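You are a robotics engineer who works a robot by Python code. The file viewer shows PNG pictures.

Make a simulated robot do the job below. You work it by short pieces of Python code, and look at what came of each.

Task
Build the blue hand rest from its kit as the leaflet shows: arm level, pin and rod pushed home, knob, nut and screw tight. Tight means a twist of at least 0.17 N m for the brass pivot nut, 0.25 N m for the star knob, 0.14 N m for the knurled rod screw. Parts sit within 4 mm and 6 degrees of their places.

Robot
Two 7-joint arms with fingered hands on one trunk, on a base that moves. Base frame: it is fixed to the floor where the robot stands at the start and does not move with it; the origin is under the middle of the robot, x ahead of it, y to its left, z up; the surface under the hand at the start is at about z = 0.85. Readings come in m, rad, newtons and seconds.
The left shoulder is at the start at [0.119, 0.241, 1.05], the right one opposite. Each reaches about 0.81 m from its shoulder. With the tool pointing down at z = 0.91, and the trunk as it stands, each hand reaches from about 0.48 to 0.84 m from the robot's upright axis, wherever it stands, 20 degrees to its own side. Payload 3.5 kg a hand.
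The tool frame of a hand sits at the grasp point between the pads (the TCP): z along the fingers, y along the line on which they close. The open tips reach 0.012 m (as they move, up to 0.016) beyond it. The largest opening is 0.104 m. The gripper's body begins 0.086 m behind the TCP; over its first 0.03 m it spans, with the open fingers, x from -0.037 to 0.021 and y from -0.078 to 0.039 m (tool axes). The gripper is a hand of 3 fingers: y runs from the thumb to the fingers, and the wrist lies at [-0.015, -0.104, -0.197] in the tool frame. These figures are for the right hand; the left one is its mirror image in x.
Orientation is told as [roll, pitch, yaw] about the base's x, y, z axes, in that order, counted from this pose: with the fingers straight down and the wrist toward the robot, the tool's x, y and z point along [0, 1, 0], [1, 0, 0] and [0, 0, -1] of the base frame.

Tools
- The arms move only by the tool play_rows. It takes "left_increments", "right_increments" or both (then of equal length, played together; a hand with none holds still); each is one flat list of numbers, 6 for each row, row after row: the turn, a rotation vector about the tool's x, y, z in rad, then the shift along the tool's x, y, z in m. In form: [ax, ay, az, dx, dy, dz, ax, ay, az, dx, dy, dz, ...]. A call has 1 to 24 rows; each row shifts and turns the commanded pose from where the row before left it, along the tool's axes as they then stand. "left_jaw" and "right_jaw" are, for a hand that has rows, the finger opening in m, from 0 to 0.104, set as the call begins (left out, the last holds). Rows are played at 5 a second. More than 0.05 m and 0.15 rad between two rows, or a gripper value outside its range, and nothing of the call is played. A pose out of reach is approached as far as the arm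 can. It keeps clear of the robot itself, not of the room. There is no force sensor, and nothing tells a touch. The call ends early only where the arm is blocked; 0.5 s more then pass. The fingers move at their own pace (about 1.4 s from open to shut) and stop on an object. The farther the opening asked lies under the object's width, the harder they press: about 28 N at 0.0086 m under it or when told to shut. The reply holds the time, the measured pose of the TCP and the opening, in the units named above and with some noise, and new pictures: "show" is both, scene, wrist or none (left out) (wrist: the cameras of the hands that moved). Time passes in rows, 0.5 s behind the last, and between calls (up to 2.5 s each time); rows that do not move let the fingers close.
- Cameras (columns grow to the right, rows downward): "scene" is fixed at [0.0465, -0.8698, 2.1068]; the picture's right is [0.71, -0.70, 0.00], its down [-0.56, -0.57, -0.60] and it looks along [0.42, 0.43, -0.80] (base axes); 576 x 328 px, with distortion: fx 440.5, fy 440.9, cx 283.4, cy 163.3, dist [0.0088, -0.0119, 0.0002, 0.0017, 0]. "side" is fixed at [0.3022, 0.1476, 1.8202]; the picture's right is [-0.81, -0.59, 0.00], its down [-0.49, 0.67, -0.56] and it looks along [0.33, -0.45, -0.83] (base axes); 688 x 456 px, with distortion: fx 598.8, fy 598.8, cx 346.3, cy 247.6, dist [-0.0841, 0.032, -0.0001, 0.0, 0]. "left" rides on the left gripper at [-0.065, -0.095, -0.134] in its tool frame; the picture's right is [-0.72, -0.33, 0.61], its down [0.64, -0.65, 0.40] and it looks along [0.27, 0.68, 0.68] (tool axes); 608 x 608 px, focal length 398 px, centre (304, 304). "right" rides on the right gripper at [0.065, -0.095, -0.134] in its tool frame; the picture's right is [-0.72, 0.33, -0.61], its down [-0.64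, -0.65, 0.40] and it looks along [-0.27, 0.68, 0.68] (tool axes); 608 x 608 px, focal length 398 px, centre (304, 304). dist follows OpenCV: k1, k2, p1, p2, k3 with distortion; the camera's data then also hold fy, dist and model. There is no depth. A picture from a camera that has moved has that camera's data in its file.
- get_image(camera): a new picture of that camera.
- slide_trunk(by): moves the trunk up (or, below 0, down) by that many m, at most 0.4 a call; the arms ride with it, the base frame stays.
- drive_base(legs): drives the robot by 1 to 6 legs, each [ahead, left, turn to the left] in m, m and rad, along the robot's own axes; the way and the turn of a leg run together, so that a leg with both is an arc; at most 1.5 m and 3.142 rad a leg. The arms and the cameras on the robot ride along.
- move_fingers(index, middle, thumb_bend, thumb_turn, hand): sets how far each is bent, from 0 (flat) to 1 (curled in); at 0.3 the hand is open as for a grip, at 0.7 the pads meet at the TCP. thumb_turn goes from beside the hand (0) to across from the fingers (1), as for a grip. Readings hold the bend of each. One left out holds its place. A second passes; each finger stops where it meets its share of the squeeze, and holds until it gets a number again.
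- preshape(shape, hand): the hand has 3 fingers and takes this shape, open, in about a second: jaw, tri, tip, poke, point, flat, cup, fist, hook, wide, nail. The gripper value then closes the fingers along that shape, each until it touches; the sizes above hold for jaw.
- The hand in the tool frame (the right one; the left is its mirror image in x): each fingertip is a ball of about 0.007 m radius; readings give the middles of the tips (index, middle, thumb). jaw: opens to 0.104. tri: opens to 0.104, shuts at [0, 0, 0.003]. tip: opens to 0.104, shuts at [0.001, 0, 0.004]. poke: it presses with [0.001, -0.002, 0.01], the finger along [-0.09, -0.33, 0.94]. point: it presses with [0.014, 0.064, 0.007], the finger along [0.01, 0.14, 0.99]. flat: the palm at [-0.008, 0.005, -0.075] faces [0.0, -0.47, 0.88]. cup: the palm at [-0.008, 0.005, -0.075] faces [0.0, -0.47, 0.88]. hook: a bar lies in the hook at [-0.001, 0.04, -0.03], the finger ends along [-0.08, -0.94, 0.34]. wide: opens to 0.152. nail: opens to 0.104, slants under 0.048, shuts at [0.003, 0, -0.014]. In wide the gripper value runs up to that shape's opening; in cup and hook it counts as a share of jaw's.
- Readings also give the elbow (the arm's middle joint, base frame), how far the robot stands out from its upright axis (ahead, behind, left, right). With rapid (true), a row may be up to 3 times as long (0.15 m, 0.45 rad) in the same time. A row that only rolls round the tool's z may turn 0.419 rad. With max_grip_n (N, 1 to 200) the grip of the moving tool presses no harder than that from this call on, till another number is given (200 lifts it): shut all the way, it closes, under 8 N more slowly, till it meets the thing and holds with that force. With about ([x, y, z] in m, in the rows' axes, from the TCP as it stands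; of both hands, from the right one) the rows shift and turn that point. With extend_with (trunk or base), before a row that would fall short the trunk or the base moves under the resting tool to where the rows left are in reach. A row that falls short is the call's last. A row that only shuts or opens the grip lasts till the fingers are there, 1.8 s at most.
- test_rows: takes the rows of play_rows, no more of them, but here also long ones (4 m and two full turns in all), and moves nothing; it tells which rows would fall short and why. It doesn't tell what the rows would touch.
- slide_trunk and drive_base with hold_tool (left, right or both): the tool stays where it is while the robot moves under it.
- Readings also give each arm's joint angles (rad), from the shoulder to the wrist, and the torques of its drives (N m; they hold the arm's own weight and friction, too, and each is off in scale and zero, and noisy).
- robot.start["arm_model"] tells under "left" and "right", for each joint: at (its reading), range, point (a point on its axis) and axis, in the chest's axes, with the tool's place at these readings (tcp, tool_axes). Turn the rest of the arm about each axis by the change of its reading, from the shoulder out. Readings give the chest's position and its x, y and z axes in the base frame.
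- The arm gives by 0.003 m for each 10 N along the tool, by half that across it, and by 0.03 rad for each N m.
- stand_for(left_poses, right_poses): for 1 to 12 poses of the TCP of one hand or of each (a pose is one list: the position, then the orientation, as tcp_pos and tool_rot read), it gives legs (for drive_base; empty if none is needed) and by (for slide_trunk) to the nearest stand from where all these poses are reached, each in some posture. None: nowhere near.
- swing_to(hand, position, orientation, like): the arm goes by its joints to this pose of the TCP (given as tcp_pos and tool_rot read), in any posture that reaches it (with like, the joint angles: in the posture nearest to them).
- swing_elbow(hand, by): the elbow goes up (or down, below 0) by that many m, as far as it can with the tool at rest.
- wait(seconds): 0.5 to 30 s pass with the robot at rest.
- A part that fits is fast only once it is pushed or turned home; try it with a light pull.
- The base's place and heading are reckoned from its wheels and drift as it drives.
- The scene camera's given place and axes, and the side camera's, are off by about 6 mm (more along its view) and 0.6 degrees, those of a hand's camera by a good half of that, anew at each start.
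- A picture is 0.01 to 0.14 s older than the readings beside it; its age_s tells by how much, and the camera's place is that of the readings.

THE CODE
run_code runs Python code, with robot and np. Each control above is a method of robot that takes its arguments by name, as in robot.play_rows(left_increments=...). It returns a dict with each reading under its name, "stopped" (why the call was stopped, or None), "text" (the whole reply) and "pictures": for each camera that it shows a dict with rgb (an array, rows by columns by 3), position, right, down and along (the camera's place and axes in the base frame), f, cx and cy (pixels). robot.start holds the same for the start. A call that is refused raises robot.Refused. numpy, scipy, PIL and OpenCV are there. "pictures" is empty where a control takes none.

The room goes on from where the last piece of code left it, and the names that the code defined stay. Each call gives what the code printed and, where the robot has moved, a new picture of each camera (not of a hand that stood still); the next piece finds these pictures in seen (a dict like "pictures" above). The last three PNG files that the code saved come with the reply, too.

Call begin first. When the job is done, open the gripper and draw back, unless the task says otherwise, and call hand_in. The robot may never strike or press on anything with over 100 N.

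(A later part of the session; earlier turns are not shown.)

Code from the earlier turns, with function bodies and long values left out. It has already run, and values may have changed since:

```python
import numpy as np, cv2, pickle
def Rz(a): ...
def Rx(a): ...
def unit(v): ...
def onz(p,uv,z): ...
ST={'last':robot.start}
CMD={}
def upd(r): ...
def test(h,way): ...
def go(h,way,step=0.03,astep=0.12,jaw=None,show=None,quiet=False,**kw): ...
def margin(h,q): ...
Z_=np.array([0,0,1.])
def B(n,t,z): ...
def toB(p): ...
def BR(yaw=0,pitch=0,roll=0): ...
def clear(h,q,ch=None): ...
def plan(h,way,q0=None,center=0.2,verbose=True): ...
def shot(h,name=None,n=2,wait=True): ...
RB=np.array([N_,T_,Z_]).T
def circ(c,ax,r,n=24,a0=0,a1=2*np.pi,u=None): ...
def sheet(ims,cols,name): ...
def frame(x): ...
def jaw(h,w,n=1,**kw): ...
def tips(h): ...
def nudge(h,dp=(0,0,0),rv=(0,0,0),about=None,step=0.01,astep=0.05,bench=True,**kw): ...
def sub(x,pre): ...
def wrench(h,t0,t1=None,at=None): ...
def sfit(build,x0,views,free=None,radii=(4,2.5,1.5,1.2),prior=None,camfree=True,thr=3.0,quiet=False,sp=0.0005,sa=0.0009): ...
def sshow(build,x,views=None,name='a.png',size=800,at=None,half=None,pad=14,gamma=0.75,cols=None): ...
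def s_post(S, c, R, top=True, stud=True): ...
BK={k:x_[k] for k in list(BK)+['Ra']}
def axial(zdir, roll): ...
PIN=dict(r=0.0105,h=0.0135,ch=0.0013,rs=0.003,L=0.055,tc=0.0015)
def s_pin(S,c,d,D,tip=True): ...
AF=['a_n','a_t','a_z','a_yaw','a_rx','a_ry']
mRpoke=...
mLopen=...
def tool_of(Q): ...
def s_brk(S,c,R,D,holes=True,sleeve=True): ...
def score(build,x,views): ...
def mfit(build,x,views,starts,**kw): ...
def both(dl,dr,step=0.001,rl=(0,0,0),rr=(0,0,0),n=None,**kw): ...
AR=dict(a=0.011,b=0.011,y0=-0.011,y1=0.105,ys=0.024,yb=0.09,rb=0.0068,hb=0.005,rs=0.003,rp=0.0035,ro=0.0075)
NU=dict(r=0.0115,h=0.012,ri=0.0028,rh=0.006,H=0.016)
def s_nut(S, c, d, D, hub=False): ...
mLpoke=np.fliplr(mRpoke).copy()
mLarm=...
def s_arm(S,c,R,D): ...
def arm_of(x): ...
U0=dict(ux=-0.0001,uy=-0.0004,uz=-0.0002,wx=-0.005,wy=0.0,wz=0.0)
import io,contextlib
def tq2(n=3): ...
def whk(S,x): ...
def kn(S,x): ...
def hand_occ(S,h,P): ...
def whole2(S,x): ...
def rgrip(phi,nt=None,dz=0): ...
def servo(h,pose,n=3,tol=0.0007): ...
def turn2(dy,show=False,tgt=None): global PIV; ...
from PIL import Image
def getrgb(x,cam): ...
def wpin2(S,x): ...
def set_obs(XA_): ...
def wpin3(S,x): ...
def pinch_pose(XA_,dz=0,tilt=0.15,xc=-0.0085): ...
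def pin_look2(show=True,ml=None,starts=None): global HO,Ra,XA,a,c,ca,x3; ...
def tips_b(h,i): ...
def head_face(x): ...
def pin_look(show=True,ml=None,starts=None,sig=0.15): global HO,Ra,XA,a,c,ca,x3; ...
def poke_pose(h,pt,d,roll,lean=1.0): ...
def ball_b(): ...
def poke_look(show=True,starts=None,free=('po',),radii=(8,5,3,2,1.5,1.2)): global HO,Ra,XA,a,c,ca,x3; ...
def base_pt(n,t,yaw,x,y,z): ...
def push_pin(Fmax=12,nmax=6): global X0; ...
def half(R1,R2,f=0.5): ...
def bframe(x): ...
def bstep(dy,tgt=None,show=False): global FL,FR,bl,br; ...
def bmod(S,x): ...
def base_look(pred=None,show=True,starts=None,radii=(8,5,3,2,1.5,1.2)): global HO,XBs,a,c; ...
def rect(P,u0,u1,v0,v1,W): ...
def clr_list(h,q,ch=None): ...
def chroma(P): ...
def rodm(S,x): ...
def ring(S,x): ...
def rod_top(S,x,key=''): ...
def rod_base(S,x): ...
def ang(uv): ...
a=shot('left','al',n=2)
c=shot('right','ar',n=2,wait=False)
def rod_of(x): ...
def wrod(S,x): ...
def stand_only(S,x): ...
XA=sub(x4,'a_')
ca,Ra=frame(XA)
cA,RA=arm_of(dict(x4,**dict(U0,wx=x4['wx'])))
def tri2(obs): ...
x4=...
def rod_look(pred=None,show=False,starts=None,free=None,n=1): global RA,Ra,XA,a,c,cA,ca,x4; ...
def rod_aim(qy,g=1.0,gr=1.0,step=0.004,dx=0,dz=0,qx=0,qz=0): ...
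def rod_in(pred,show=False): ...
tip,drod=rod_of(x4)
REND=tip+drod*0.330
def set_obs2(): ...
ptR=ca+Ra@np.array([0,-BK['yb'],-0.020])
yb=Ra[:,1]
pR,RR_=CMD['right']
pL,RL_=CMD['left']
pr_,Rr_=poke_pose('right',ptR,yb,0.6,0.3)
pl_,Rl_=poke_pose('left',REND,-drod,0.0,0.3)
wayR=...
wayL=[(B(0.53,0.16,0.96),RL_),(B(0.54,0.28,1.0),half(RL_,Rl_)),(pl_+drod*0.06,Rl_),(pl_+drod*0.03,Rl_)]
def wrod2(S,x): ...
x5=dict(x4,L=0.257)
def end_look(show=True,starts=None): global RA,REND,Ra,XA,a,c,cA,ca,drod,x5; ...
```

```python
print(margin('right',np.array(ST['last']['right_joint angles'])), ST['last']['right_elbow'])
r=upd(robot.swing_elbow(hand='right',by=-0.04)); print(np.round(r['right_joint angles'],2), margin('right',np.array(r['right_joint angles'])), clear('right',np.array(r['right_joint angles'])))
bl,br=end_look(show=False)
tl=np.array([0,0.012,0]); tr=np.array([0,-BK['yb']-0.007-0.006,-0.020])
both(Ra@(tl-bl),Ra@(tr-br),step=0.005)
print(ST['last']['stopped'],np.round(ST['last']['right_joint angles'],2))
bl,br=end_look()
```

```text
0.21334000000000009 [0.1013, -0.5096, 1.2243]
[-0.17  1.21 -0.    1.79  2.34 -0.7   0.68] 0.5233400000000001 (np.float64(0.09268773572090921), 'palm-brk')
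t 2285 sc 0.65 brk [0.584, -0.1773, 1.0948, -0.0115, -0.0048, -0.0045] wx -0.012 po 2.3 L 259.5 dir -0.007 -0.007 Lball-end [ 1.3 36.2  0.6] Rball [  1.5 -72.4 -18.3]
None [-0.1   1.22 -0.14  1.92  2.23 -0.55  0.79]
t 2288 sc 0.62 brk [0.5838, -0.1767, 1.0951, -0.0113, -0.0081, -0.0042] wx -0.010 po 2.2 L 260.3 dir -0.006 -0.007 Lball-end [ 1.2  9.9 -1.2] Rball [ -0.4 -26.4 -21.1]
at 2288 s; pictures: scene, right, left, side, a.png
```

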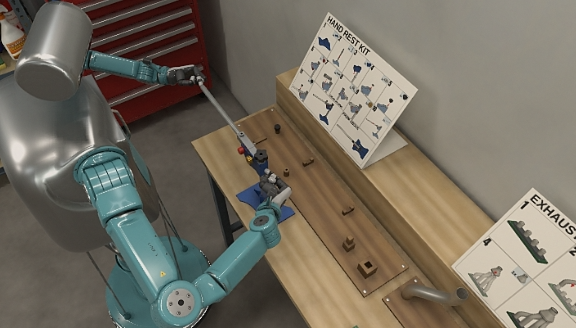

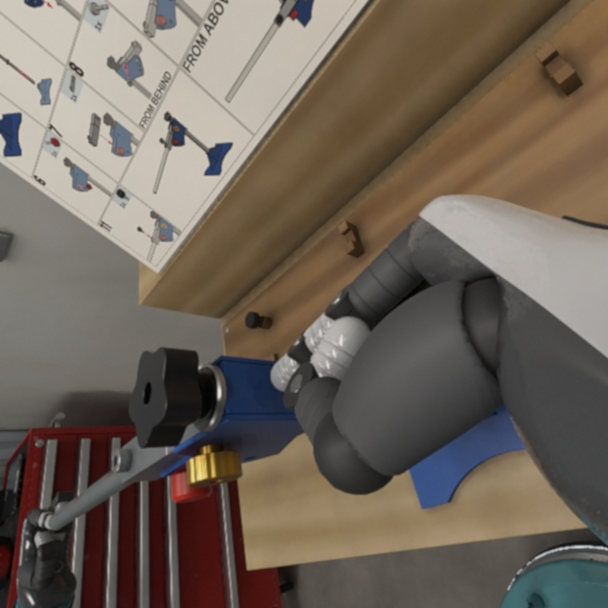

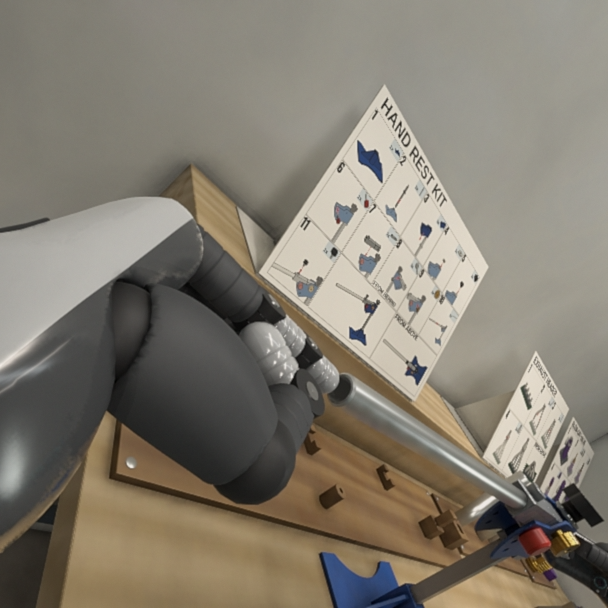

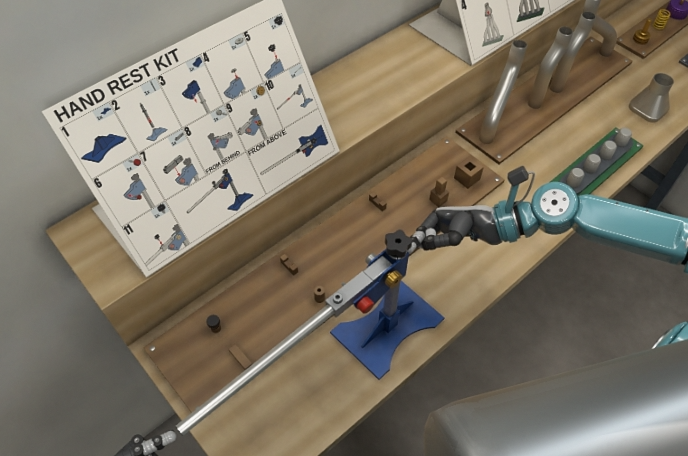

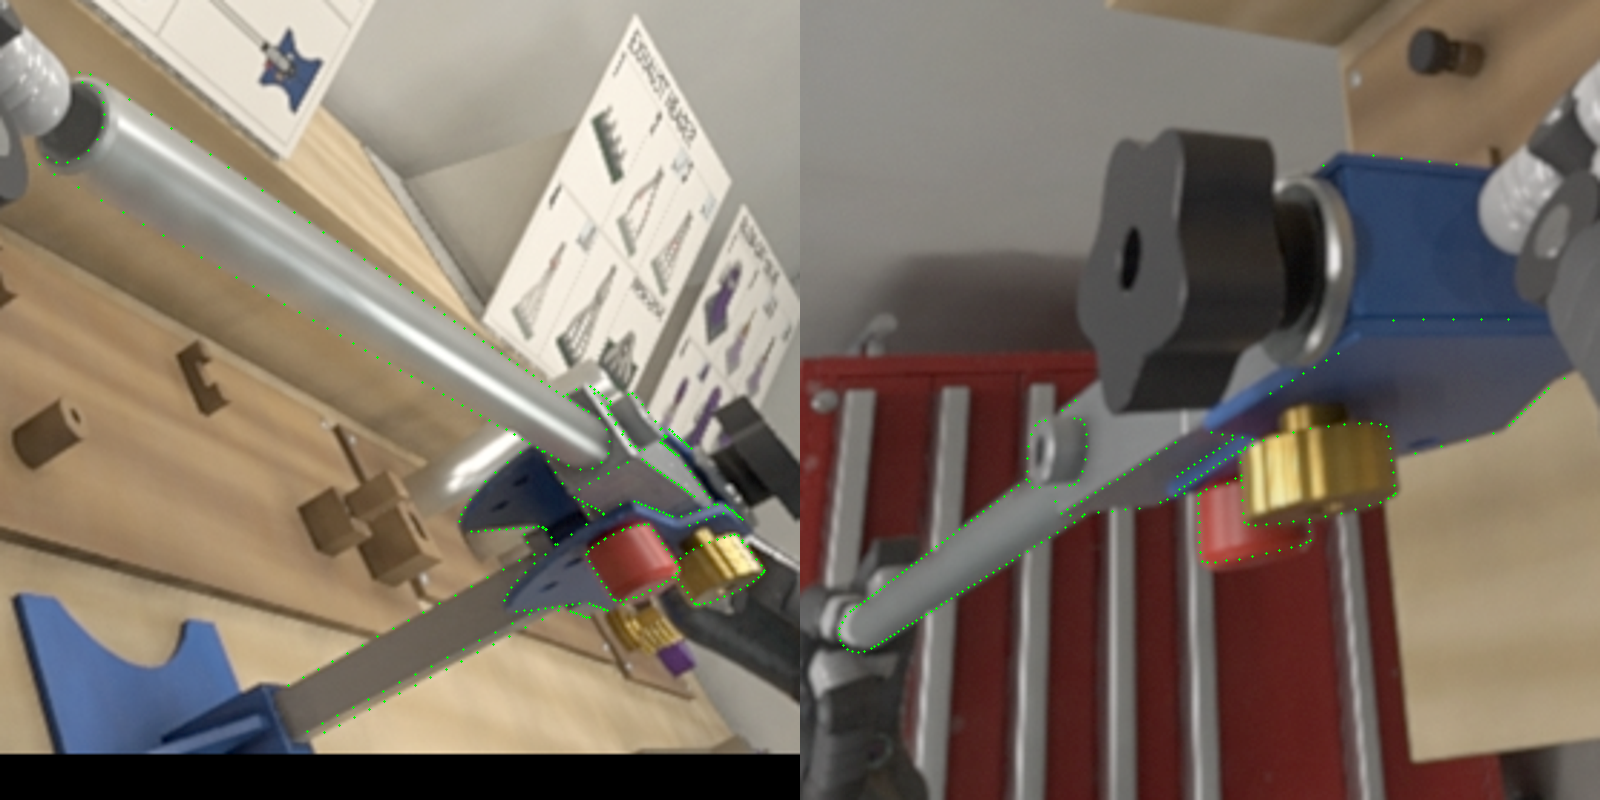

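```python
def side_avg(n=4):
    return np.mean([np.asarray(robot.get_image(camera='side')['pictures']['side']['rgb'],float) for i in range(n)],0)
SA0=side_avg()
tl=np.array([0,0.008,0]); tr=np.array([0,-BK['yb']-0.007-0.002,-0.020])
both(Ra@(tl-bl)*0.9,Ra@(tr-br)*0.9,step=0.0015)
tL0,tR0,_,_=tq2(2)
bl,br=end_look(show=False); X0=dict(XA)
for k in range(8):
    c0_,R0_=frame(X0); drift=R0_[:,1]@(ca-c0_)
    b=np.clip(-drift*0.6,-0.001,0.001)
    both(Ra[:,1]*(-0.0018+b),Ra[:,1]*(0.0018+b),step=0.0009)
    bl,br=end_look(show=False,starts=[{},{'L':-0.002},{'dx':0.008},{'dx':-0.008}])
    FL=wrench('left',tL0)[:3]; FR=wrench('right',tR0)[:3]
    print('    drift %.1f'%(drift*1000),'F',FL.round(1),FR.round(1))
    if abs(XA['yaw']-X0['yaw'])>0.03 or abs(XA['rx']+0.005)>0.015 or np.abs(bl[[0,2]]).max()>0.006 or abs(br[0])>0.006 or abs(x5['wx'])>0.03 or x5['po']>0.005 or score(wrod2,x5,sfit.views)<0.4: print('abort'); break
    if (FR[1]-FL[1])/2>11: break
SA1=side_avg(1)
both(Ra[:,1]*0.008,-Ra[:,1]*0.008,step=0.002); both(Ra[:,1]*0.017,-Ra[:,1]*0.017,step=0.005)
bl,br=end_look()
SA2=side_avg()
sheet([Image.fromarray(S.astype(np.uint8)).crop(b).resize((400,400),Image.BICUBIC) for b in ((160,410,200,450),(318,280,358,320)) for S in (SA0,SA1,SA2)],3,'b.png')
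```

```text
t 2290 sc 0.65 brk [0.5842, -0.1767, 1.0952, -0.0111, -0.0079, -0.0034] wx -0.012 po 2.2 L 260.9 dir -0.009 -0.004 Lball-end [ 1.4  9.  -0.7] Rball [  0.3 -20.  -20.8]
t 2292 sc 0.64 brk [0.584, -0.1763, 1.0951, -0.0105, -0.008, -0.0026] wx -0.012 po 2.2 L 261.6 dir -0.011 -0.004 Lball-end [1.8 5.9 0.2] Rball [  2.3 -19.7 -23.7]
    drift 0.0 F [0.4 0.8 0.3] [ 2.4  1.  -1.6]
t 2293 sc 0.67 brk [0.5841, -0.1765, 1.095, -0.0096, -0.0083, -0.002] wx -0.013 po 2.2 L 260.4 dir -0.012 -0.003 Lball-end [1.6 4.8 0.8] Rball [  1.9 -19.3 -23.2]
    drift 0.4 F [-0.6 -3.6 -0.6] [-0.6  3.5 -1.1]
t 2294 sc 0.65 brk [0.5831, -0.1766, 1.0955, -0.0059, -0.0092, -0.0048] wx -0.010 po 2.1 L 261.4 dir -0.010 -0.003 Lball-end [ 3.3  4.4 -1.3] Rball [  2.9 -19.5 -23.4]
    drift 0.2 F [-1.7 -4.3  0.7] [-1.8  6.3  0.8]
t 2296 sc 0.53 brk [0.585, -0.1712, 1.0961, 0.0163, -0.0059, -0.0011] wx -0.009 po 1.6 L 204.0 dir -0.049 0.044 Lball-end [ 18.3  52.9 -13.5] Rball [ -0.6 -20.3 -20.1]
    drift 0.1 F [-1.6  0.8 -0.4] [ 3.6  7.8 -2.5]
abort
t 2299 sc 0.57 brk [0.586, -0.1748, 1.0956, 0.0155, 0.0016, -0.0007] wx -0.014 po 1.7 L 201.4 dir -0.031 0.032 Lball-end [ 12.5  85.1 -11.5] Rball [ -0.9 -41.1 -20.1]
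at 2299 s; pictures: scene, right, left, side, a.png, b.png
```

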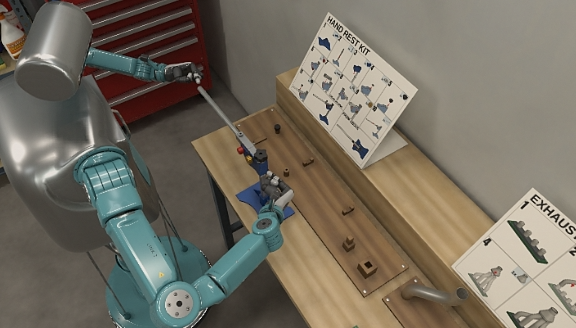

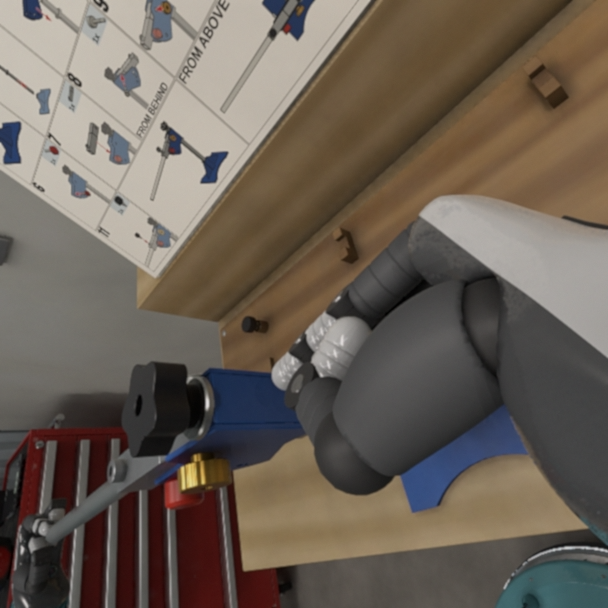

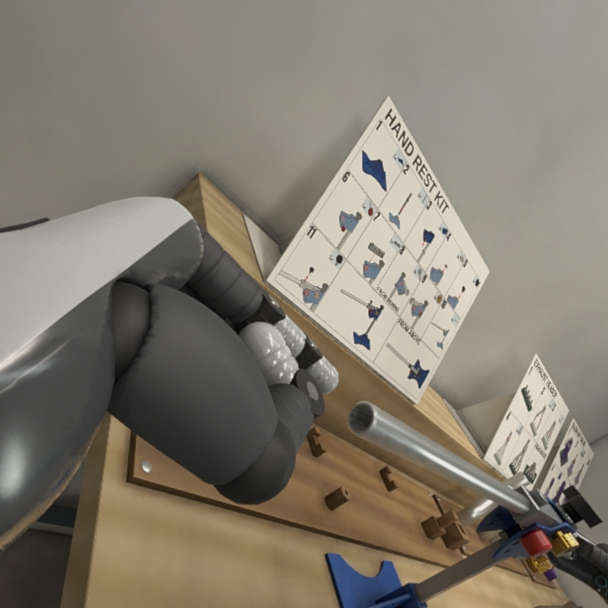

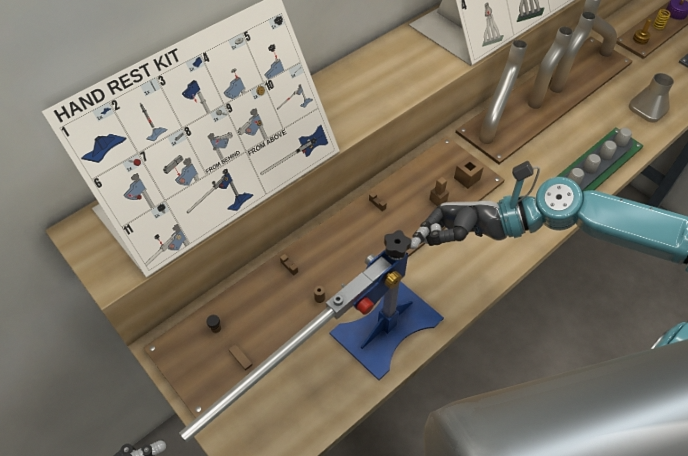

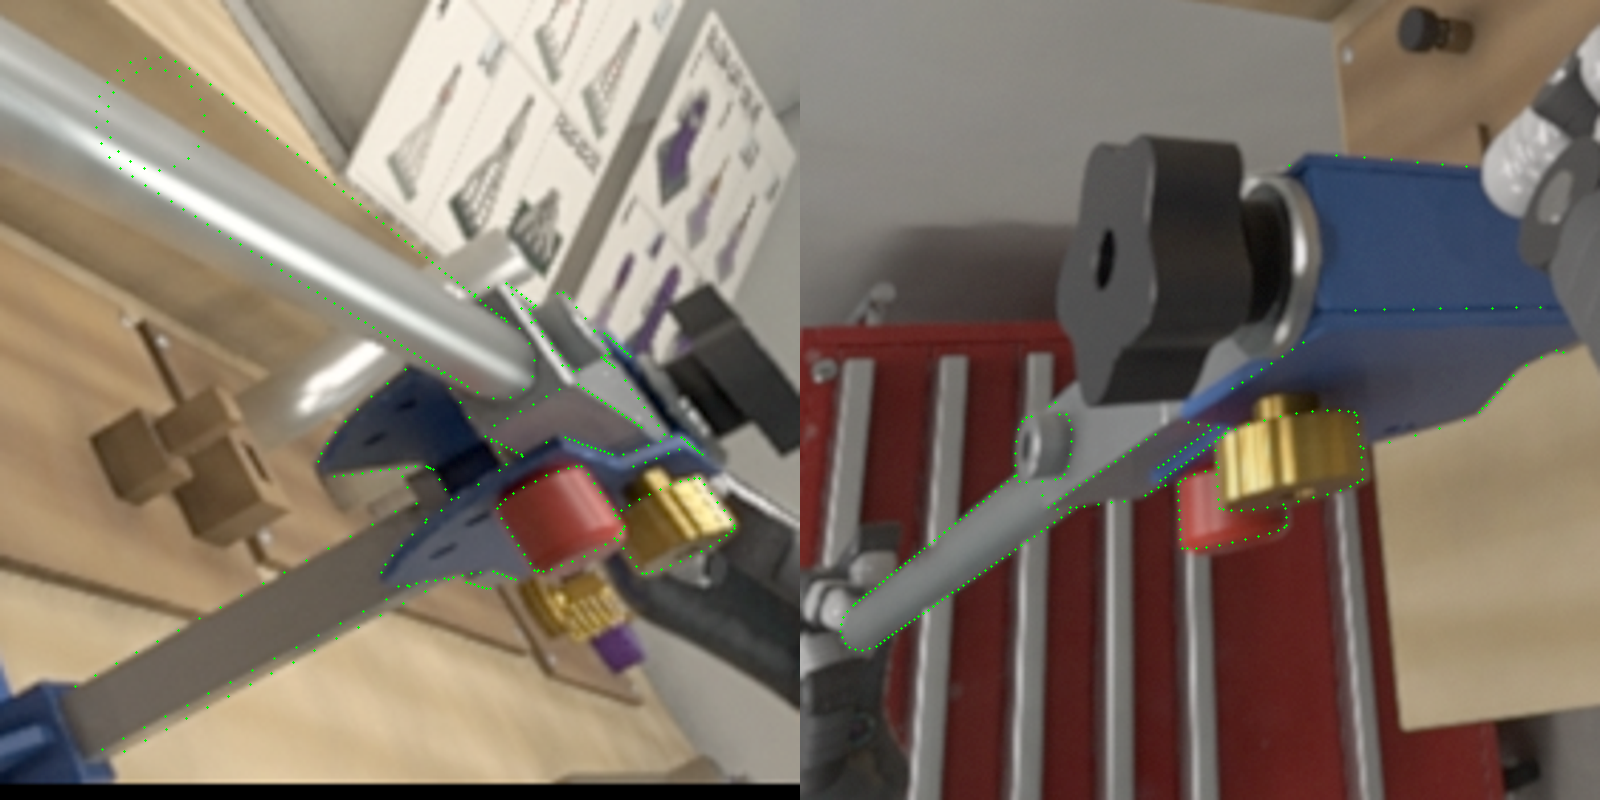

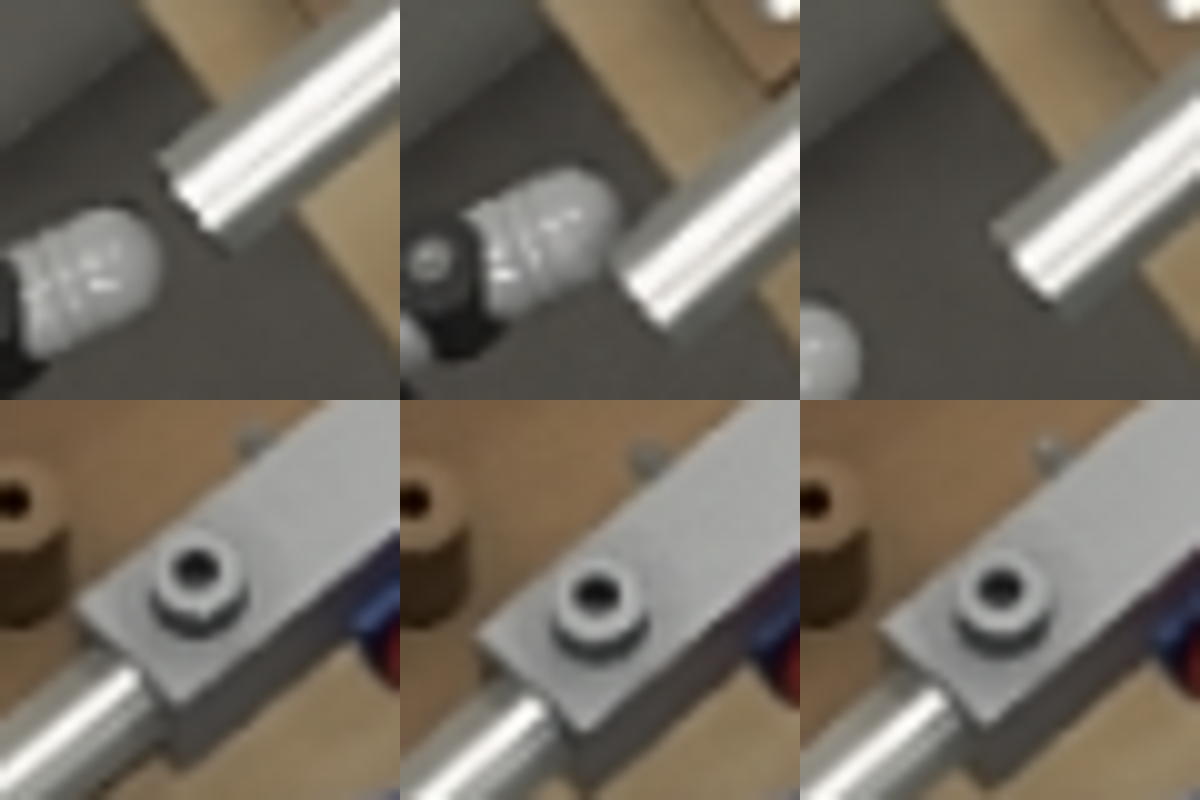

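```python
Sd=robot.get_image(camera='side')['pictures']['side']
def side_rod(S,x):
    cA=B(x['n'],x['t'],1.0795); R=RB@Rz(x['yaw'])@Rx(-0.015)
    S.box(cA+R@np.array([0,-0.035,0]),R,0.011,0.035,-0.011,0.011,10,2,caps=(0,1)) if False else None
    S.prism(cA,R[:,2],R[:,0],R[:,1],[(0.011,0.011),(-0.011,0.011),(-0.011,-0.011),(0.011,-0.011)],-0.03,0,8,10,crease=True,caps=(0,1),trim=(0.1,0.9))
    S.hole(cA+R@np.array([0,-0.0135,0.019]),R[:,2],0.003,0,16)
    d=RB@Rz(x['yaw']+x['dy'])@Rx(-0.026)@np.array([0,1,0])
    S.cyl(cA,cA+d*x['L'],0.0079,30,30,caps=(0,1),trim=(0.05,0.99))
def side_L(img,st=None):
    P=dict(Sd,rgb=img); P['mask']=np.full(img.shape[:2],255,np.uint8)
    m=toB(onz(P,(337.9,297.8),1.0985)); e=toB(onz(P,(181,434),1.072)); yw=np.arctan2(-(e[0]-m[0]),e[1]-m[1])
    x=dict(n=m[0],t=m[1]+0.0135,yaw=yw,dy=0,L=np.hypot(*(e-m)[:2])-0.0135)
    with contextlib.redirect_stdout(io.StringIO()):
        x=mfit(side_rod,x,[P],[{'yaw':u,'L':v} for u in (-0.02,0,0.02) for v in (-0.002,0.002)],radii=(4,2.5,1.5,1.2),camfree=False,prior={'dy':(0,0.01)})
    print({k:round(float(v),4) for k,v in x.items()},'sc %.2f'%score(side_rod,x,sfit.views)); return x
xs0=side_L(SA0); xs2=side_L(SA2)
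sshow(side_rod,xs2,None,'a.png',size=900)
```

```text
{'n': 0.576, 't': -0.0404, 'yaw': 0.0109, 'dy': -0.0047, 'L': 0.2551} sc 0.86
{'n': 0.5732, 't': -0.0387, 'yaw': 0.0253, 'dy': -0.009, 'L': 0.2552} sc 0.57
at 2299 s; pictures: a.png
```

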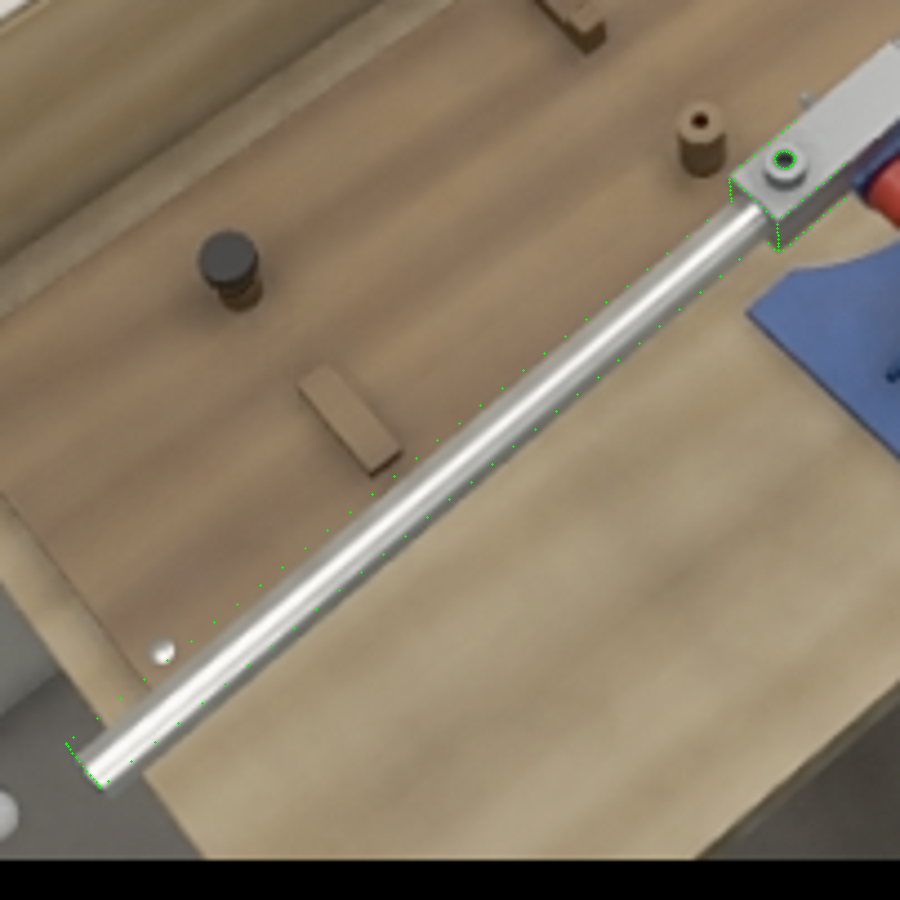

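```python
def side_L(img):
    P=dict(Sd,rgb=img); P['mask']=np.full(img.shape[:2],255,np.uint8)
    x=dict(xs2,dy=0)
    with contextlib.redirect_stdout(io.StringIO()):
        x=mfit(side_rod,x,[P],[{'yaw':u,'n':v,'t':w} for u in (-0.03,-0.015,0,0.015) for v in (-0.003,0,0.003) for w in (-0.003,0,0.003)],radii=(4,2.5,1.5,1.2),camfree=False,prior={'dy':(0,0.01)})
    print({k:round(float(v),4) for k,v in x.items()},'sc %.2f'%score(side_rod,x,sfit.views)); return x
xs2=side_L(SA2)
nudge('left',drod*0.02,bench=False,step=0.006,quiet=True)
upd(robot.preshape(shape='tri',hand='left')); upd(robot.wait(seconds=1.5)); tips('left')
jaw('left',0.036,n=7,max_grip_n=20); tips('left')
def end_look(show=True,starts=None,ml=None):
    global a,c,x5,XA,ca,Ra,cA,RA,REND,drod
    a=shot('left','al',n=1); c=shot('right','ar',n=1,wait=False); a['mask']=mLopen if ml is None else ml; c['mask']=mRpoke
    with contextlib.redirect_stdout(io.StringIO()):
        x5=mfit(wrod2,x5,[a,c],starts or [{},{'a_yaw':0.01},{'a_yaw':-0.01}],free=AF+['dx','dz','wx','L','po'],radii=(8,5,3,2,1.5,1.2),sp=0.0015,sa=0.003,prior={'a_rx':(-0.005,0.006),'a_z':(1.0948,0.001),'a_ry':(-0.002,0.005),'wx':(-0.008,0.004),'dz':(-0.01,0.002),'dx':(0,0.003),'po':(0.0018,0.001),'L':(0.259,0.0005)})
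    XA=sub(x5,'a_'); ca,Ra=frame(XA); cA,RA=arm_of(dict(x5,**dict(U0,wx=x5['wx']))); drod=RA@unit(np.array([x5['dx'],1,x5['dz']])); REND=cA+RA@np.array([0,AR['y1'],-0.0003])+drod*x5['L']
    p,R=tool_of(sfit.views[0]); bl=Ra.T@(p+R@np.array([0,0.0005,-0.004])-REND); p,R=tool_of(sfit.views[1]); br=Ra.T@(p+R@np.array(ST['last']['right_fingertips'][0])-ca)
    print('t %.0f sc %.2f'%(ST['last']['clock'],score(wrod2,x5,sfit.views)),'brk',[round(float(XA[k]),4) for k in ('n','t','z','yaw','rx','ry')],'wx %.3f po %.1f L %.1f dir %.3f %.3f'%(x5['wx'],x5['po']*1000,x5['L']*1000,x5['dx'],x5['dz']),'Lhand-end',(bl*1000).round(1),'Rball',(br*1000).round(1))
    if show: sshow(wrod2,x5,None,'a.png',size=800)
    return bl,br
x5.update(L=0.259,dx=0,dz=-0.01,a_yaw=0.015,a_rx=-0.006,a_t=-0.175,a_n=0.584,a_z=1.095)
bl,br=end_look(show=False,starts=[{'a_yaw':u} for u in (-0.02,-0.01,0,0.01,0.02)])
Rl_=axial(-drod,0.0); go('left',[(REND+drod*0.02-Rl_@np.array([0,0.0005,-0.004]),Rl_)],step=0.006,astep=0.04)
bl,br=end_look()
```

```text
{'n': 0.573, 't': -0.0387, 'yaw': 0.037, 'dy': -0.0019, 'L': 0.2552} sc 0.89
tri w 0.0963 [[-0.0091, 0.0586, 0.0035], [0.0078, 0.059, 0.0041], [0.0002, -0.0593, 0.0013]] [0.3, 0.3, 0.35, 0.97]
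tri w 0.036 [[-0.0091, 0.026, 0.0041], [0.0082, 0.0253, 0.0036], [0.0006, -0.0249, 0.003]] [0.55, 0.56, 0.56, 1.0]
t 2306 sc 0.66 brk [0.5845, -0.1738, 1.0955, 0.0162, -0.0027, -0.0019] wx -0.015 po 1.7 L 258.4 dir -0.007 -0.010 Lhand-end [ 9.6 52.3 -2.4] Rball [ -0.5 -40.5 -20.6]
left t 2307.7 p [0.6115 0.1043 1.0702] rpy [-1.599  0.003 -0.194] w 0.036 err mm [ 0.3  0.7 -0.7] mrad [-0.  2. -4.] q [0.18, 1.134, -0.689, 1.92, 0.271, 0.421, 2.218]
t 2308 sc 0.67 brk [0.5846, -0.1744, 1.0955, 0.0176, -0.0026, -0.0012] wx -0.015 po 1.7 L 258.6 dir -0.006 -0.011 Lhand-end [-0.3 21.6 -0.4] Rball [ -0.6 -40.5 -20.6]
at 2308 s; pictures: scene, left, side, a.png
```

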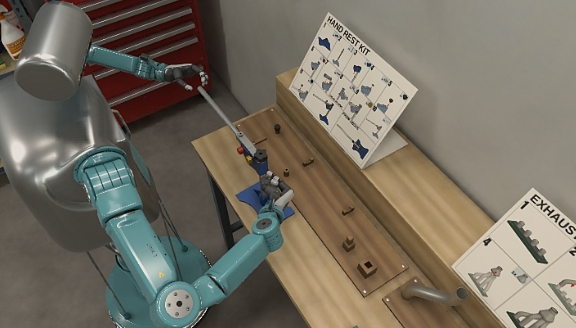

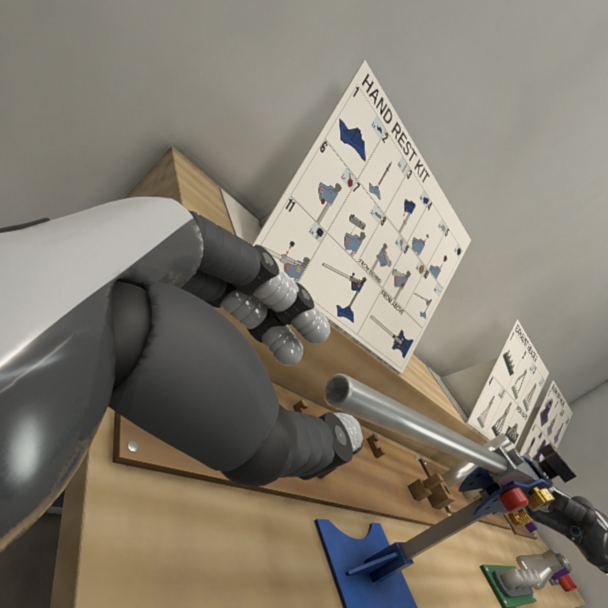

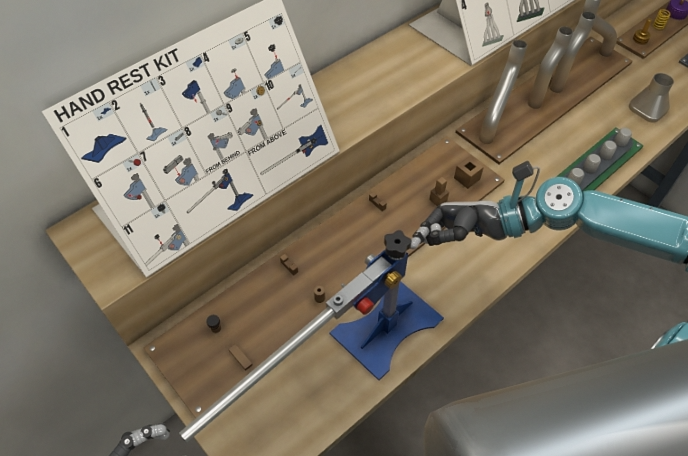

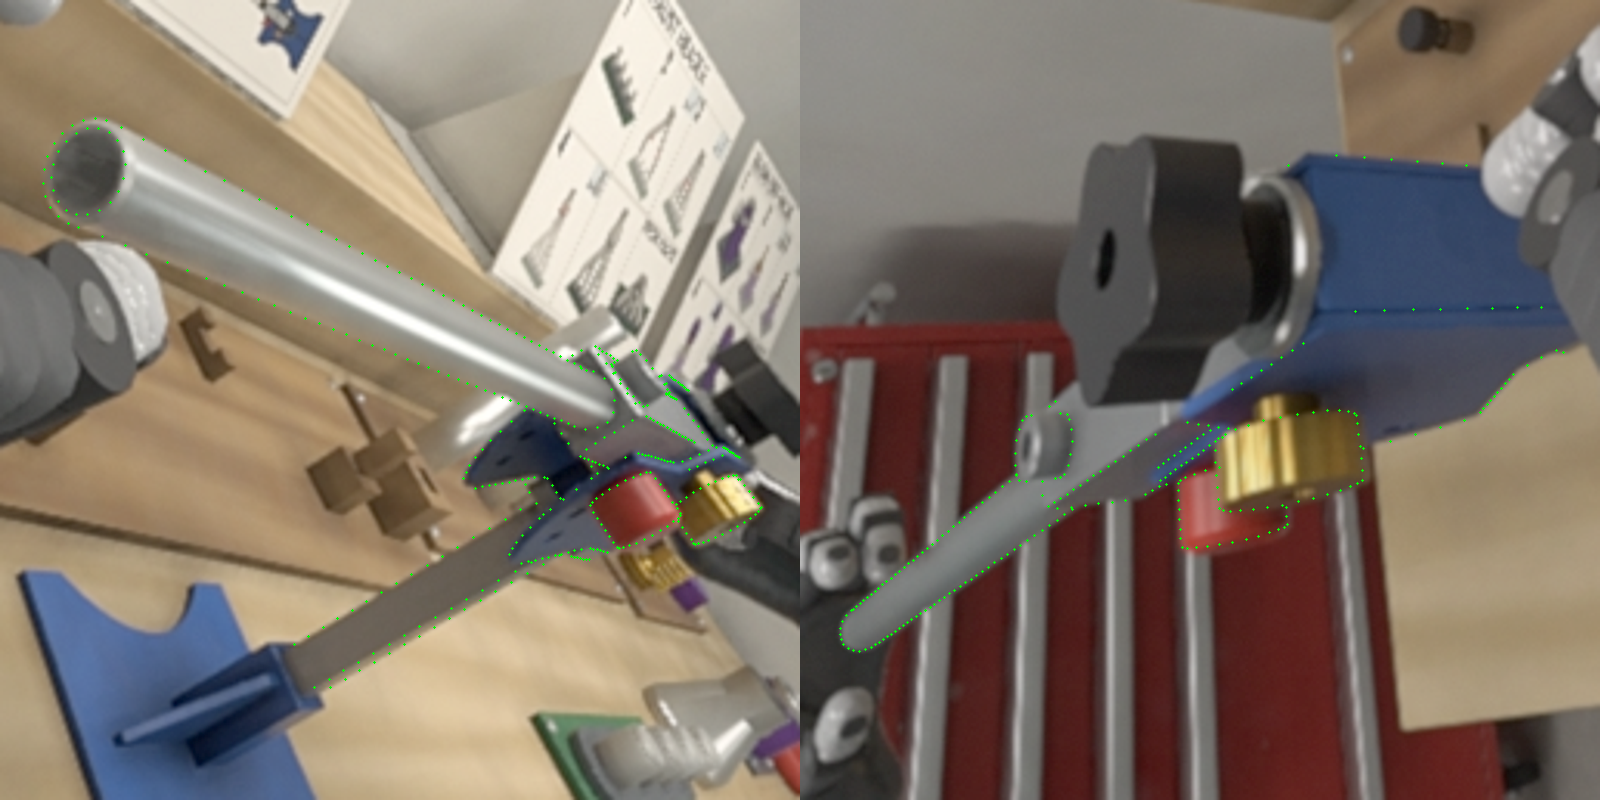

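```python
tl=np.array([0,-0.004,0.0008]); tr=np.array([0,-BK['yb']-0.007-0.003,-0.020])
both(Ra@(tl-bl),Ra@(tr-br),step=0.004)
bl,br=end_look(show=False)
tr[1]+=0.002
both(Ra@(tl-bl)*0.8,Ra@(tr-br)*0.9,step=0.0015)
tL0,tR0,_,_=tq2(2)
jaw('left',0.007,n=3,max_grip_n=15); tips('left')
bl,br=end_look(show=False,ml=mLarm); X0=dict(XA); w0=ST['last']['left_width']
for k in range(7):
    c0_,R0_=frame(X0); drift=R0_[:,1]@(ca-c0_)
    b=np.clip(-drift*0.6,-0.001,0.001)
    both(Ra[:,1]*(-0.002+b),Ra[:,1]*(0.002+b),step=0.001)
    bl,br=end_look(show=False,ml=mLarm)
    FL=wrench('left',tL0)[:3]; FR=wrench('right',tR0)[:3]; T=np.array(ST['last']['left_fingertips'])
    print('    drift %.1f'%(drift*1000),'F',FL.round(1),FR.round(1),'w',ST['last']['left_width'],(T*1000).round(1).tolist())
    if abs(XA['yaw']-X0['yaw'])>0.03 or abs(XA['rx']+0.005)>0.015 or np.abs(bl[[0,2]]).max()>0.006 or abs(br[0])>0.006 or abs(x5['wx'])>0.03 or x5['po']>0.004 or score(wrod2,x5,sfit.views)<0.4 or ST['last']['left_width']<0.008 or abs(FL[2])>4: print('abort'); break
    if (FR[1]-FL[1])/2>12: break
SA1=side_avg(1); xs1=side_L(SA1)
# ease off to a light push, let go, then draw back
f=max(0,(FR[1]-FL[1])/2-2)/2/1000*0.75
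both(Ra[:,1]*f,-Ra[:,1]*f,step=0.001)
jaw('left',0.036,n=5); tips('left')
both(Ra[:,1]*0.005,-Ra[:,1]*0.005,step=0.002); both(Ra[:,1]*0.025,-Ra[:,1]*0.02,step=0.005)
bl,br=end_look()
SA3=side_avg(); xs3=side_L(SA3)
```

```text
t 2310 sc 0.67 brk [0.5841, -0.174, 1.0958, 0.0161, -0.005, -0.0029] wx -0.015 po 1.8 L 258.7 dir -0.007 -0.008 Lhand-end [ 0.1 -5.8  1.4] Rball [  1.  -21.1 -20.7]
tri w 0.0118 [[-0.0085, 0.0096, 0.0025], [0.009, 0.014, 0.0037], [-0.0011, -0.0118, 0.0018]] [0.7, 0.66, 0.65, 1.0]
t 2314 sc 0.66 brk [0.5844, -0.1742, 1.0955, 0.0141, -0.0076, -0.0028] wx -0.014 po 1.7 L 258.9 dir -0.009 -0.009 Lhand-end [-0.3 -4.5  2.3] Rball [  0.1 -19.4 -20.4]
t 2317 sc 0.69 brk [0.584, -0.1733, 1.0952, 0.016, -0.0075, -0.0052] wx -0.015 po 1.8 L 259.1 dir -0.008 -0.007 Lhand-end [ 0.2 -6.7  2.9] Rball [ -2.3 -20.2 -17.4]
    drift 0.0 F [-0.3 -3.1 -0.9] [2.5 4.1 0.5] w 0.0087 [[-7.9, 5.4, 3.3], [8.7, 13.3, 4.7], [-1.5, -10.0, 2.1]]
t 2319 sc 0.67 brk [0.5849, -0.1734, 1.0952, 0.0224, -0.0092, -0.0013] wx -0.011 po 1.8 L 259.1 dir -0.002 -0.006 Lhand-end [ 0.6 -9.6  1.5] Rball [ -1.1 -19.7 -20.6]
    drift 0.9 F [-0.7 -1.1  0. ] [ 2.9  5.9 -0.2] w 0.0075 [[-9.0, 10.3, 4.2], [8.8, 11.3, 3.7], [-0.5, -12.0, 3.0]]
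abort
{'n': 0.5725, 't': -0.0377, 'yaw': 0.0348, 'dy': -0.0004, 'L': 0.2549} sc 0.84
tri w 0.0364 [[-0.0092, 0.0263, 0.0045], [0.0088, 0.0242, 0.0035], [0.0007, -0.0267, 0.0036]] [0.56, 0.56, 0.55, 1.0]
t 2325 sc 0.69 brk [0.5843, -0.1734, 1.0955, 0.0238, -0.0045, -0.0042] wx -0.014 po 1.9 L 258.8 dir -0.000 -0.010 Lhand-end [ 1.  20.8  0.9] Rball [ -0.6 -42.4 -19.7]
{'n': 0.5725, 't': -0.0379, 'yaw': 0.0395, 'dy': -0.0028, 'L': 0.2553} sc 0.87
at 2325 s; pictures: scene, side, a.png
```

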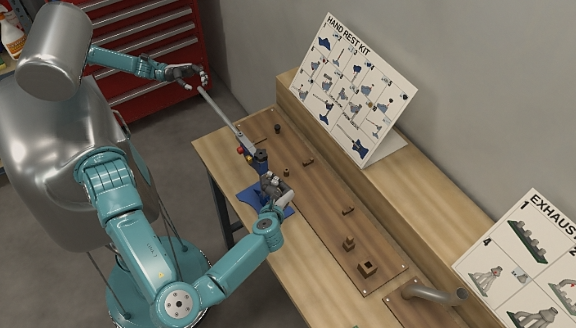

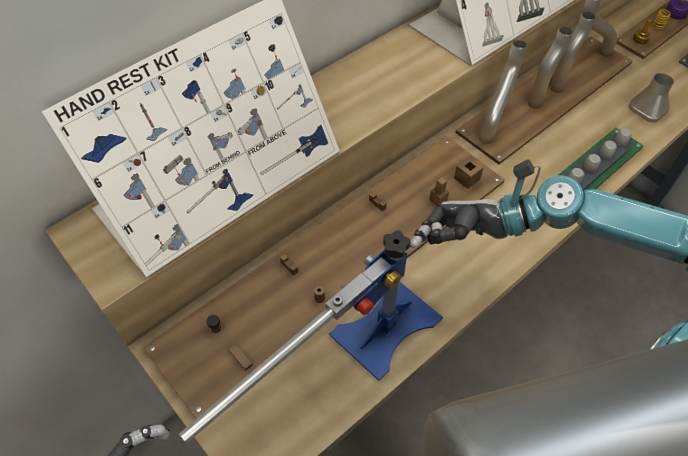

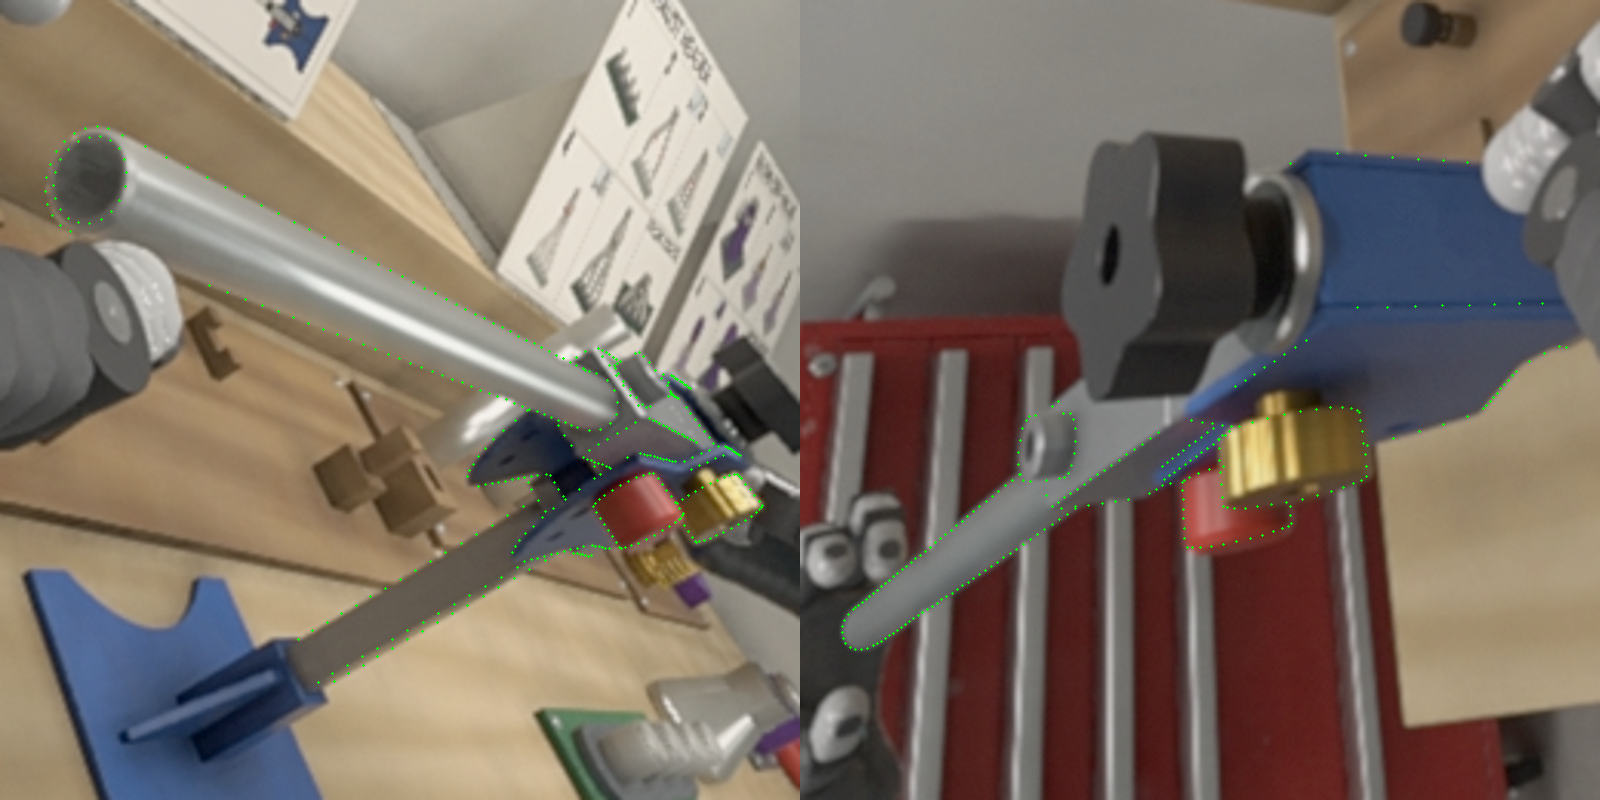

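```python
set_obs2(); pL,RL_=CMD['left']
RT=BR(XA['yaw'],0); GPt=REND-drod*0.06
wayL=[(pL+drod*0.02+Z_*0.04,RL_),(B(0.58,0.21,1.15),half(RL_,RT)),(GPt+Z_*0.06,RT),(GPt+Z_*0.025-RT@np.array([0,0,0.002]),RT)]
plan('left',wayL); print(test('left',wayL)[:200])
```

```text
plan [0.575 0.252 1.111] clear 0.081 palm-rod margin 0.51 err 0.0000 [ 0.31  1.32 -0.81  2.    0.54  0.45  2.09]
 plan [0.58 0.21 1.15] clear 0.081 palm-rod margin 0.15 err 0.0000 [ 1.46  1.34 -1.45  2.36  1.09 -0.65  1.55]
 plan [0.576 0.155 1.133] clear 0.100 palm-rod margin 0.12 err 0.0000 [ 1.89  0.62 -1.69  2.26  1.1  -1.54  1.71]
 plan [0.576 0.155 1.1  ] clear 0.069 palm-rod margin 0.24 err 0.0000 [ 1.81  0.61 -1.73  2.27  1.   -1.53  1.74]
every row is in reach
left fingertips at the last pose, as now bent (base frame): [[0.619, 0.016, 1.096], [0.622, 0.034, 1.096], [0.57, 0.035, 1.097]]
at 2325 s; pictures: scene, side
```

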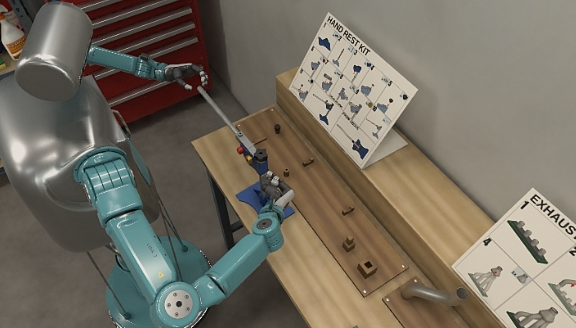

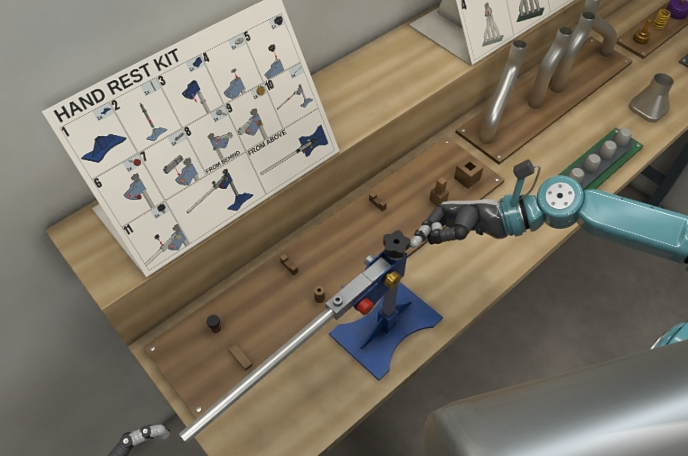

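```python
go('left',wayL,step=0.012,astep=0.08,jaw=0.034)
def grip_look(show=False,ml=None):
    bl,br=end_look(show=show,ml=ml)
    p,R=tool_of(sfit.views[0]); g=Ra.T@(p+R@np.array([0,0,0.002])-REND); dl=Ra.T@drod; g=g-dl*g[1]/dl[1]+np.array([0,g[1],0])
    print('     grip point vs rod axis',(g*1000).round(1)); return g,br
g,br=grip_look(show=True)
```

```text
left t 2332.7 p [0.5951 0.0286 1.0994] rpy [ 0.    -0.002 -0.192] w 0.0356 err mm [-1.2 -1.3 -0.2] mrad [-0. -2. -3.] q [2.231, 0.459, -2.168, 2.272, 1.108, -1.166, 1.957]
t 2333 sc 0.67 brk [0.5848, -0.1727, 1.0954, 0.0224, -0.0038, -0.0057] wx -0.013 po 2.0 L 258.9 dir -0.002 -0.010 Lhand-end [ -0.9 -62.8  31.3] Rball [ -0.7 -42.5 -19.2]
     grip point vs rod axis [ -1.6 -62.8  23.9]
at 2333 s; pictures: scene, left, side, a.png
```

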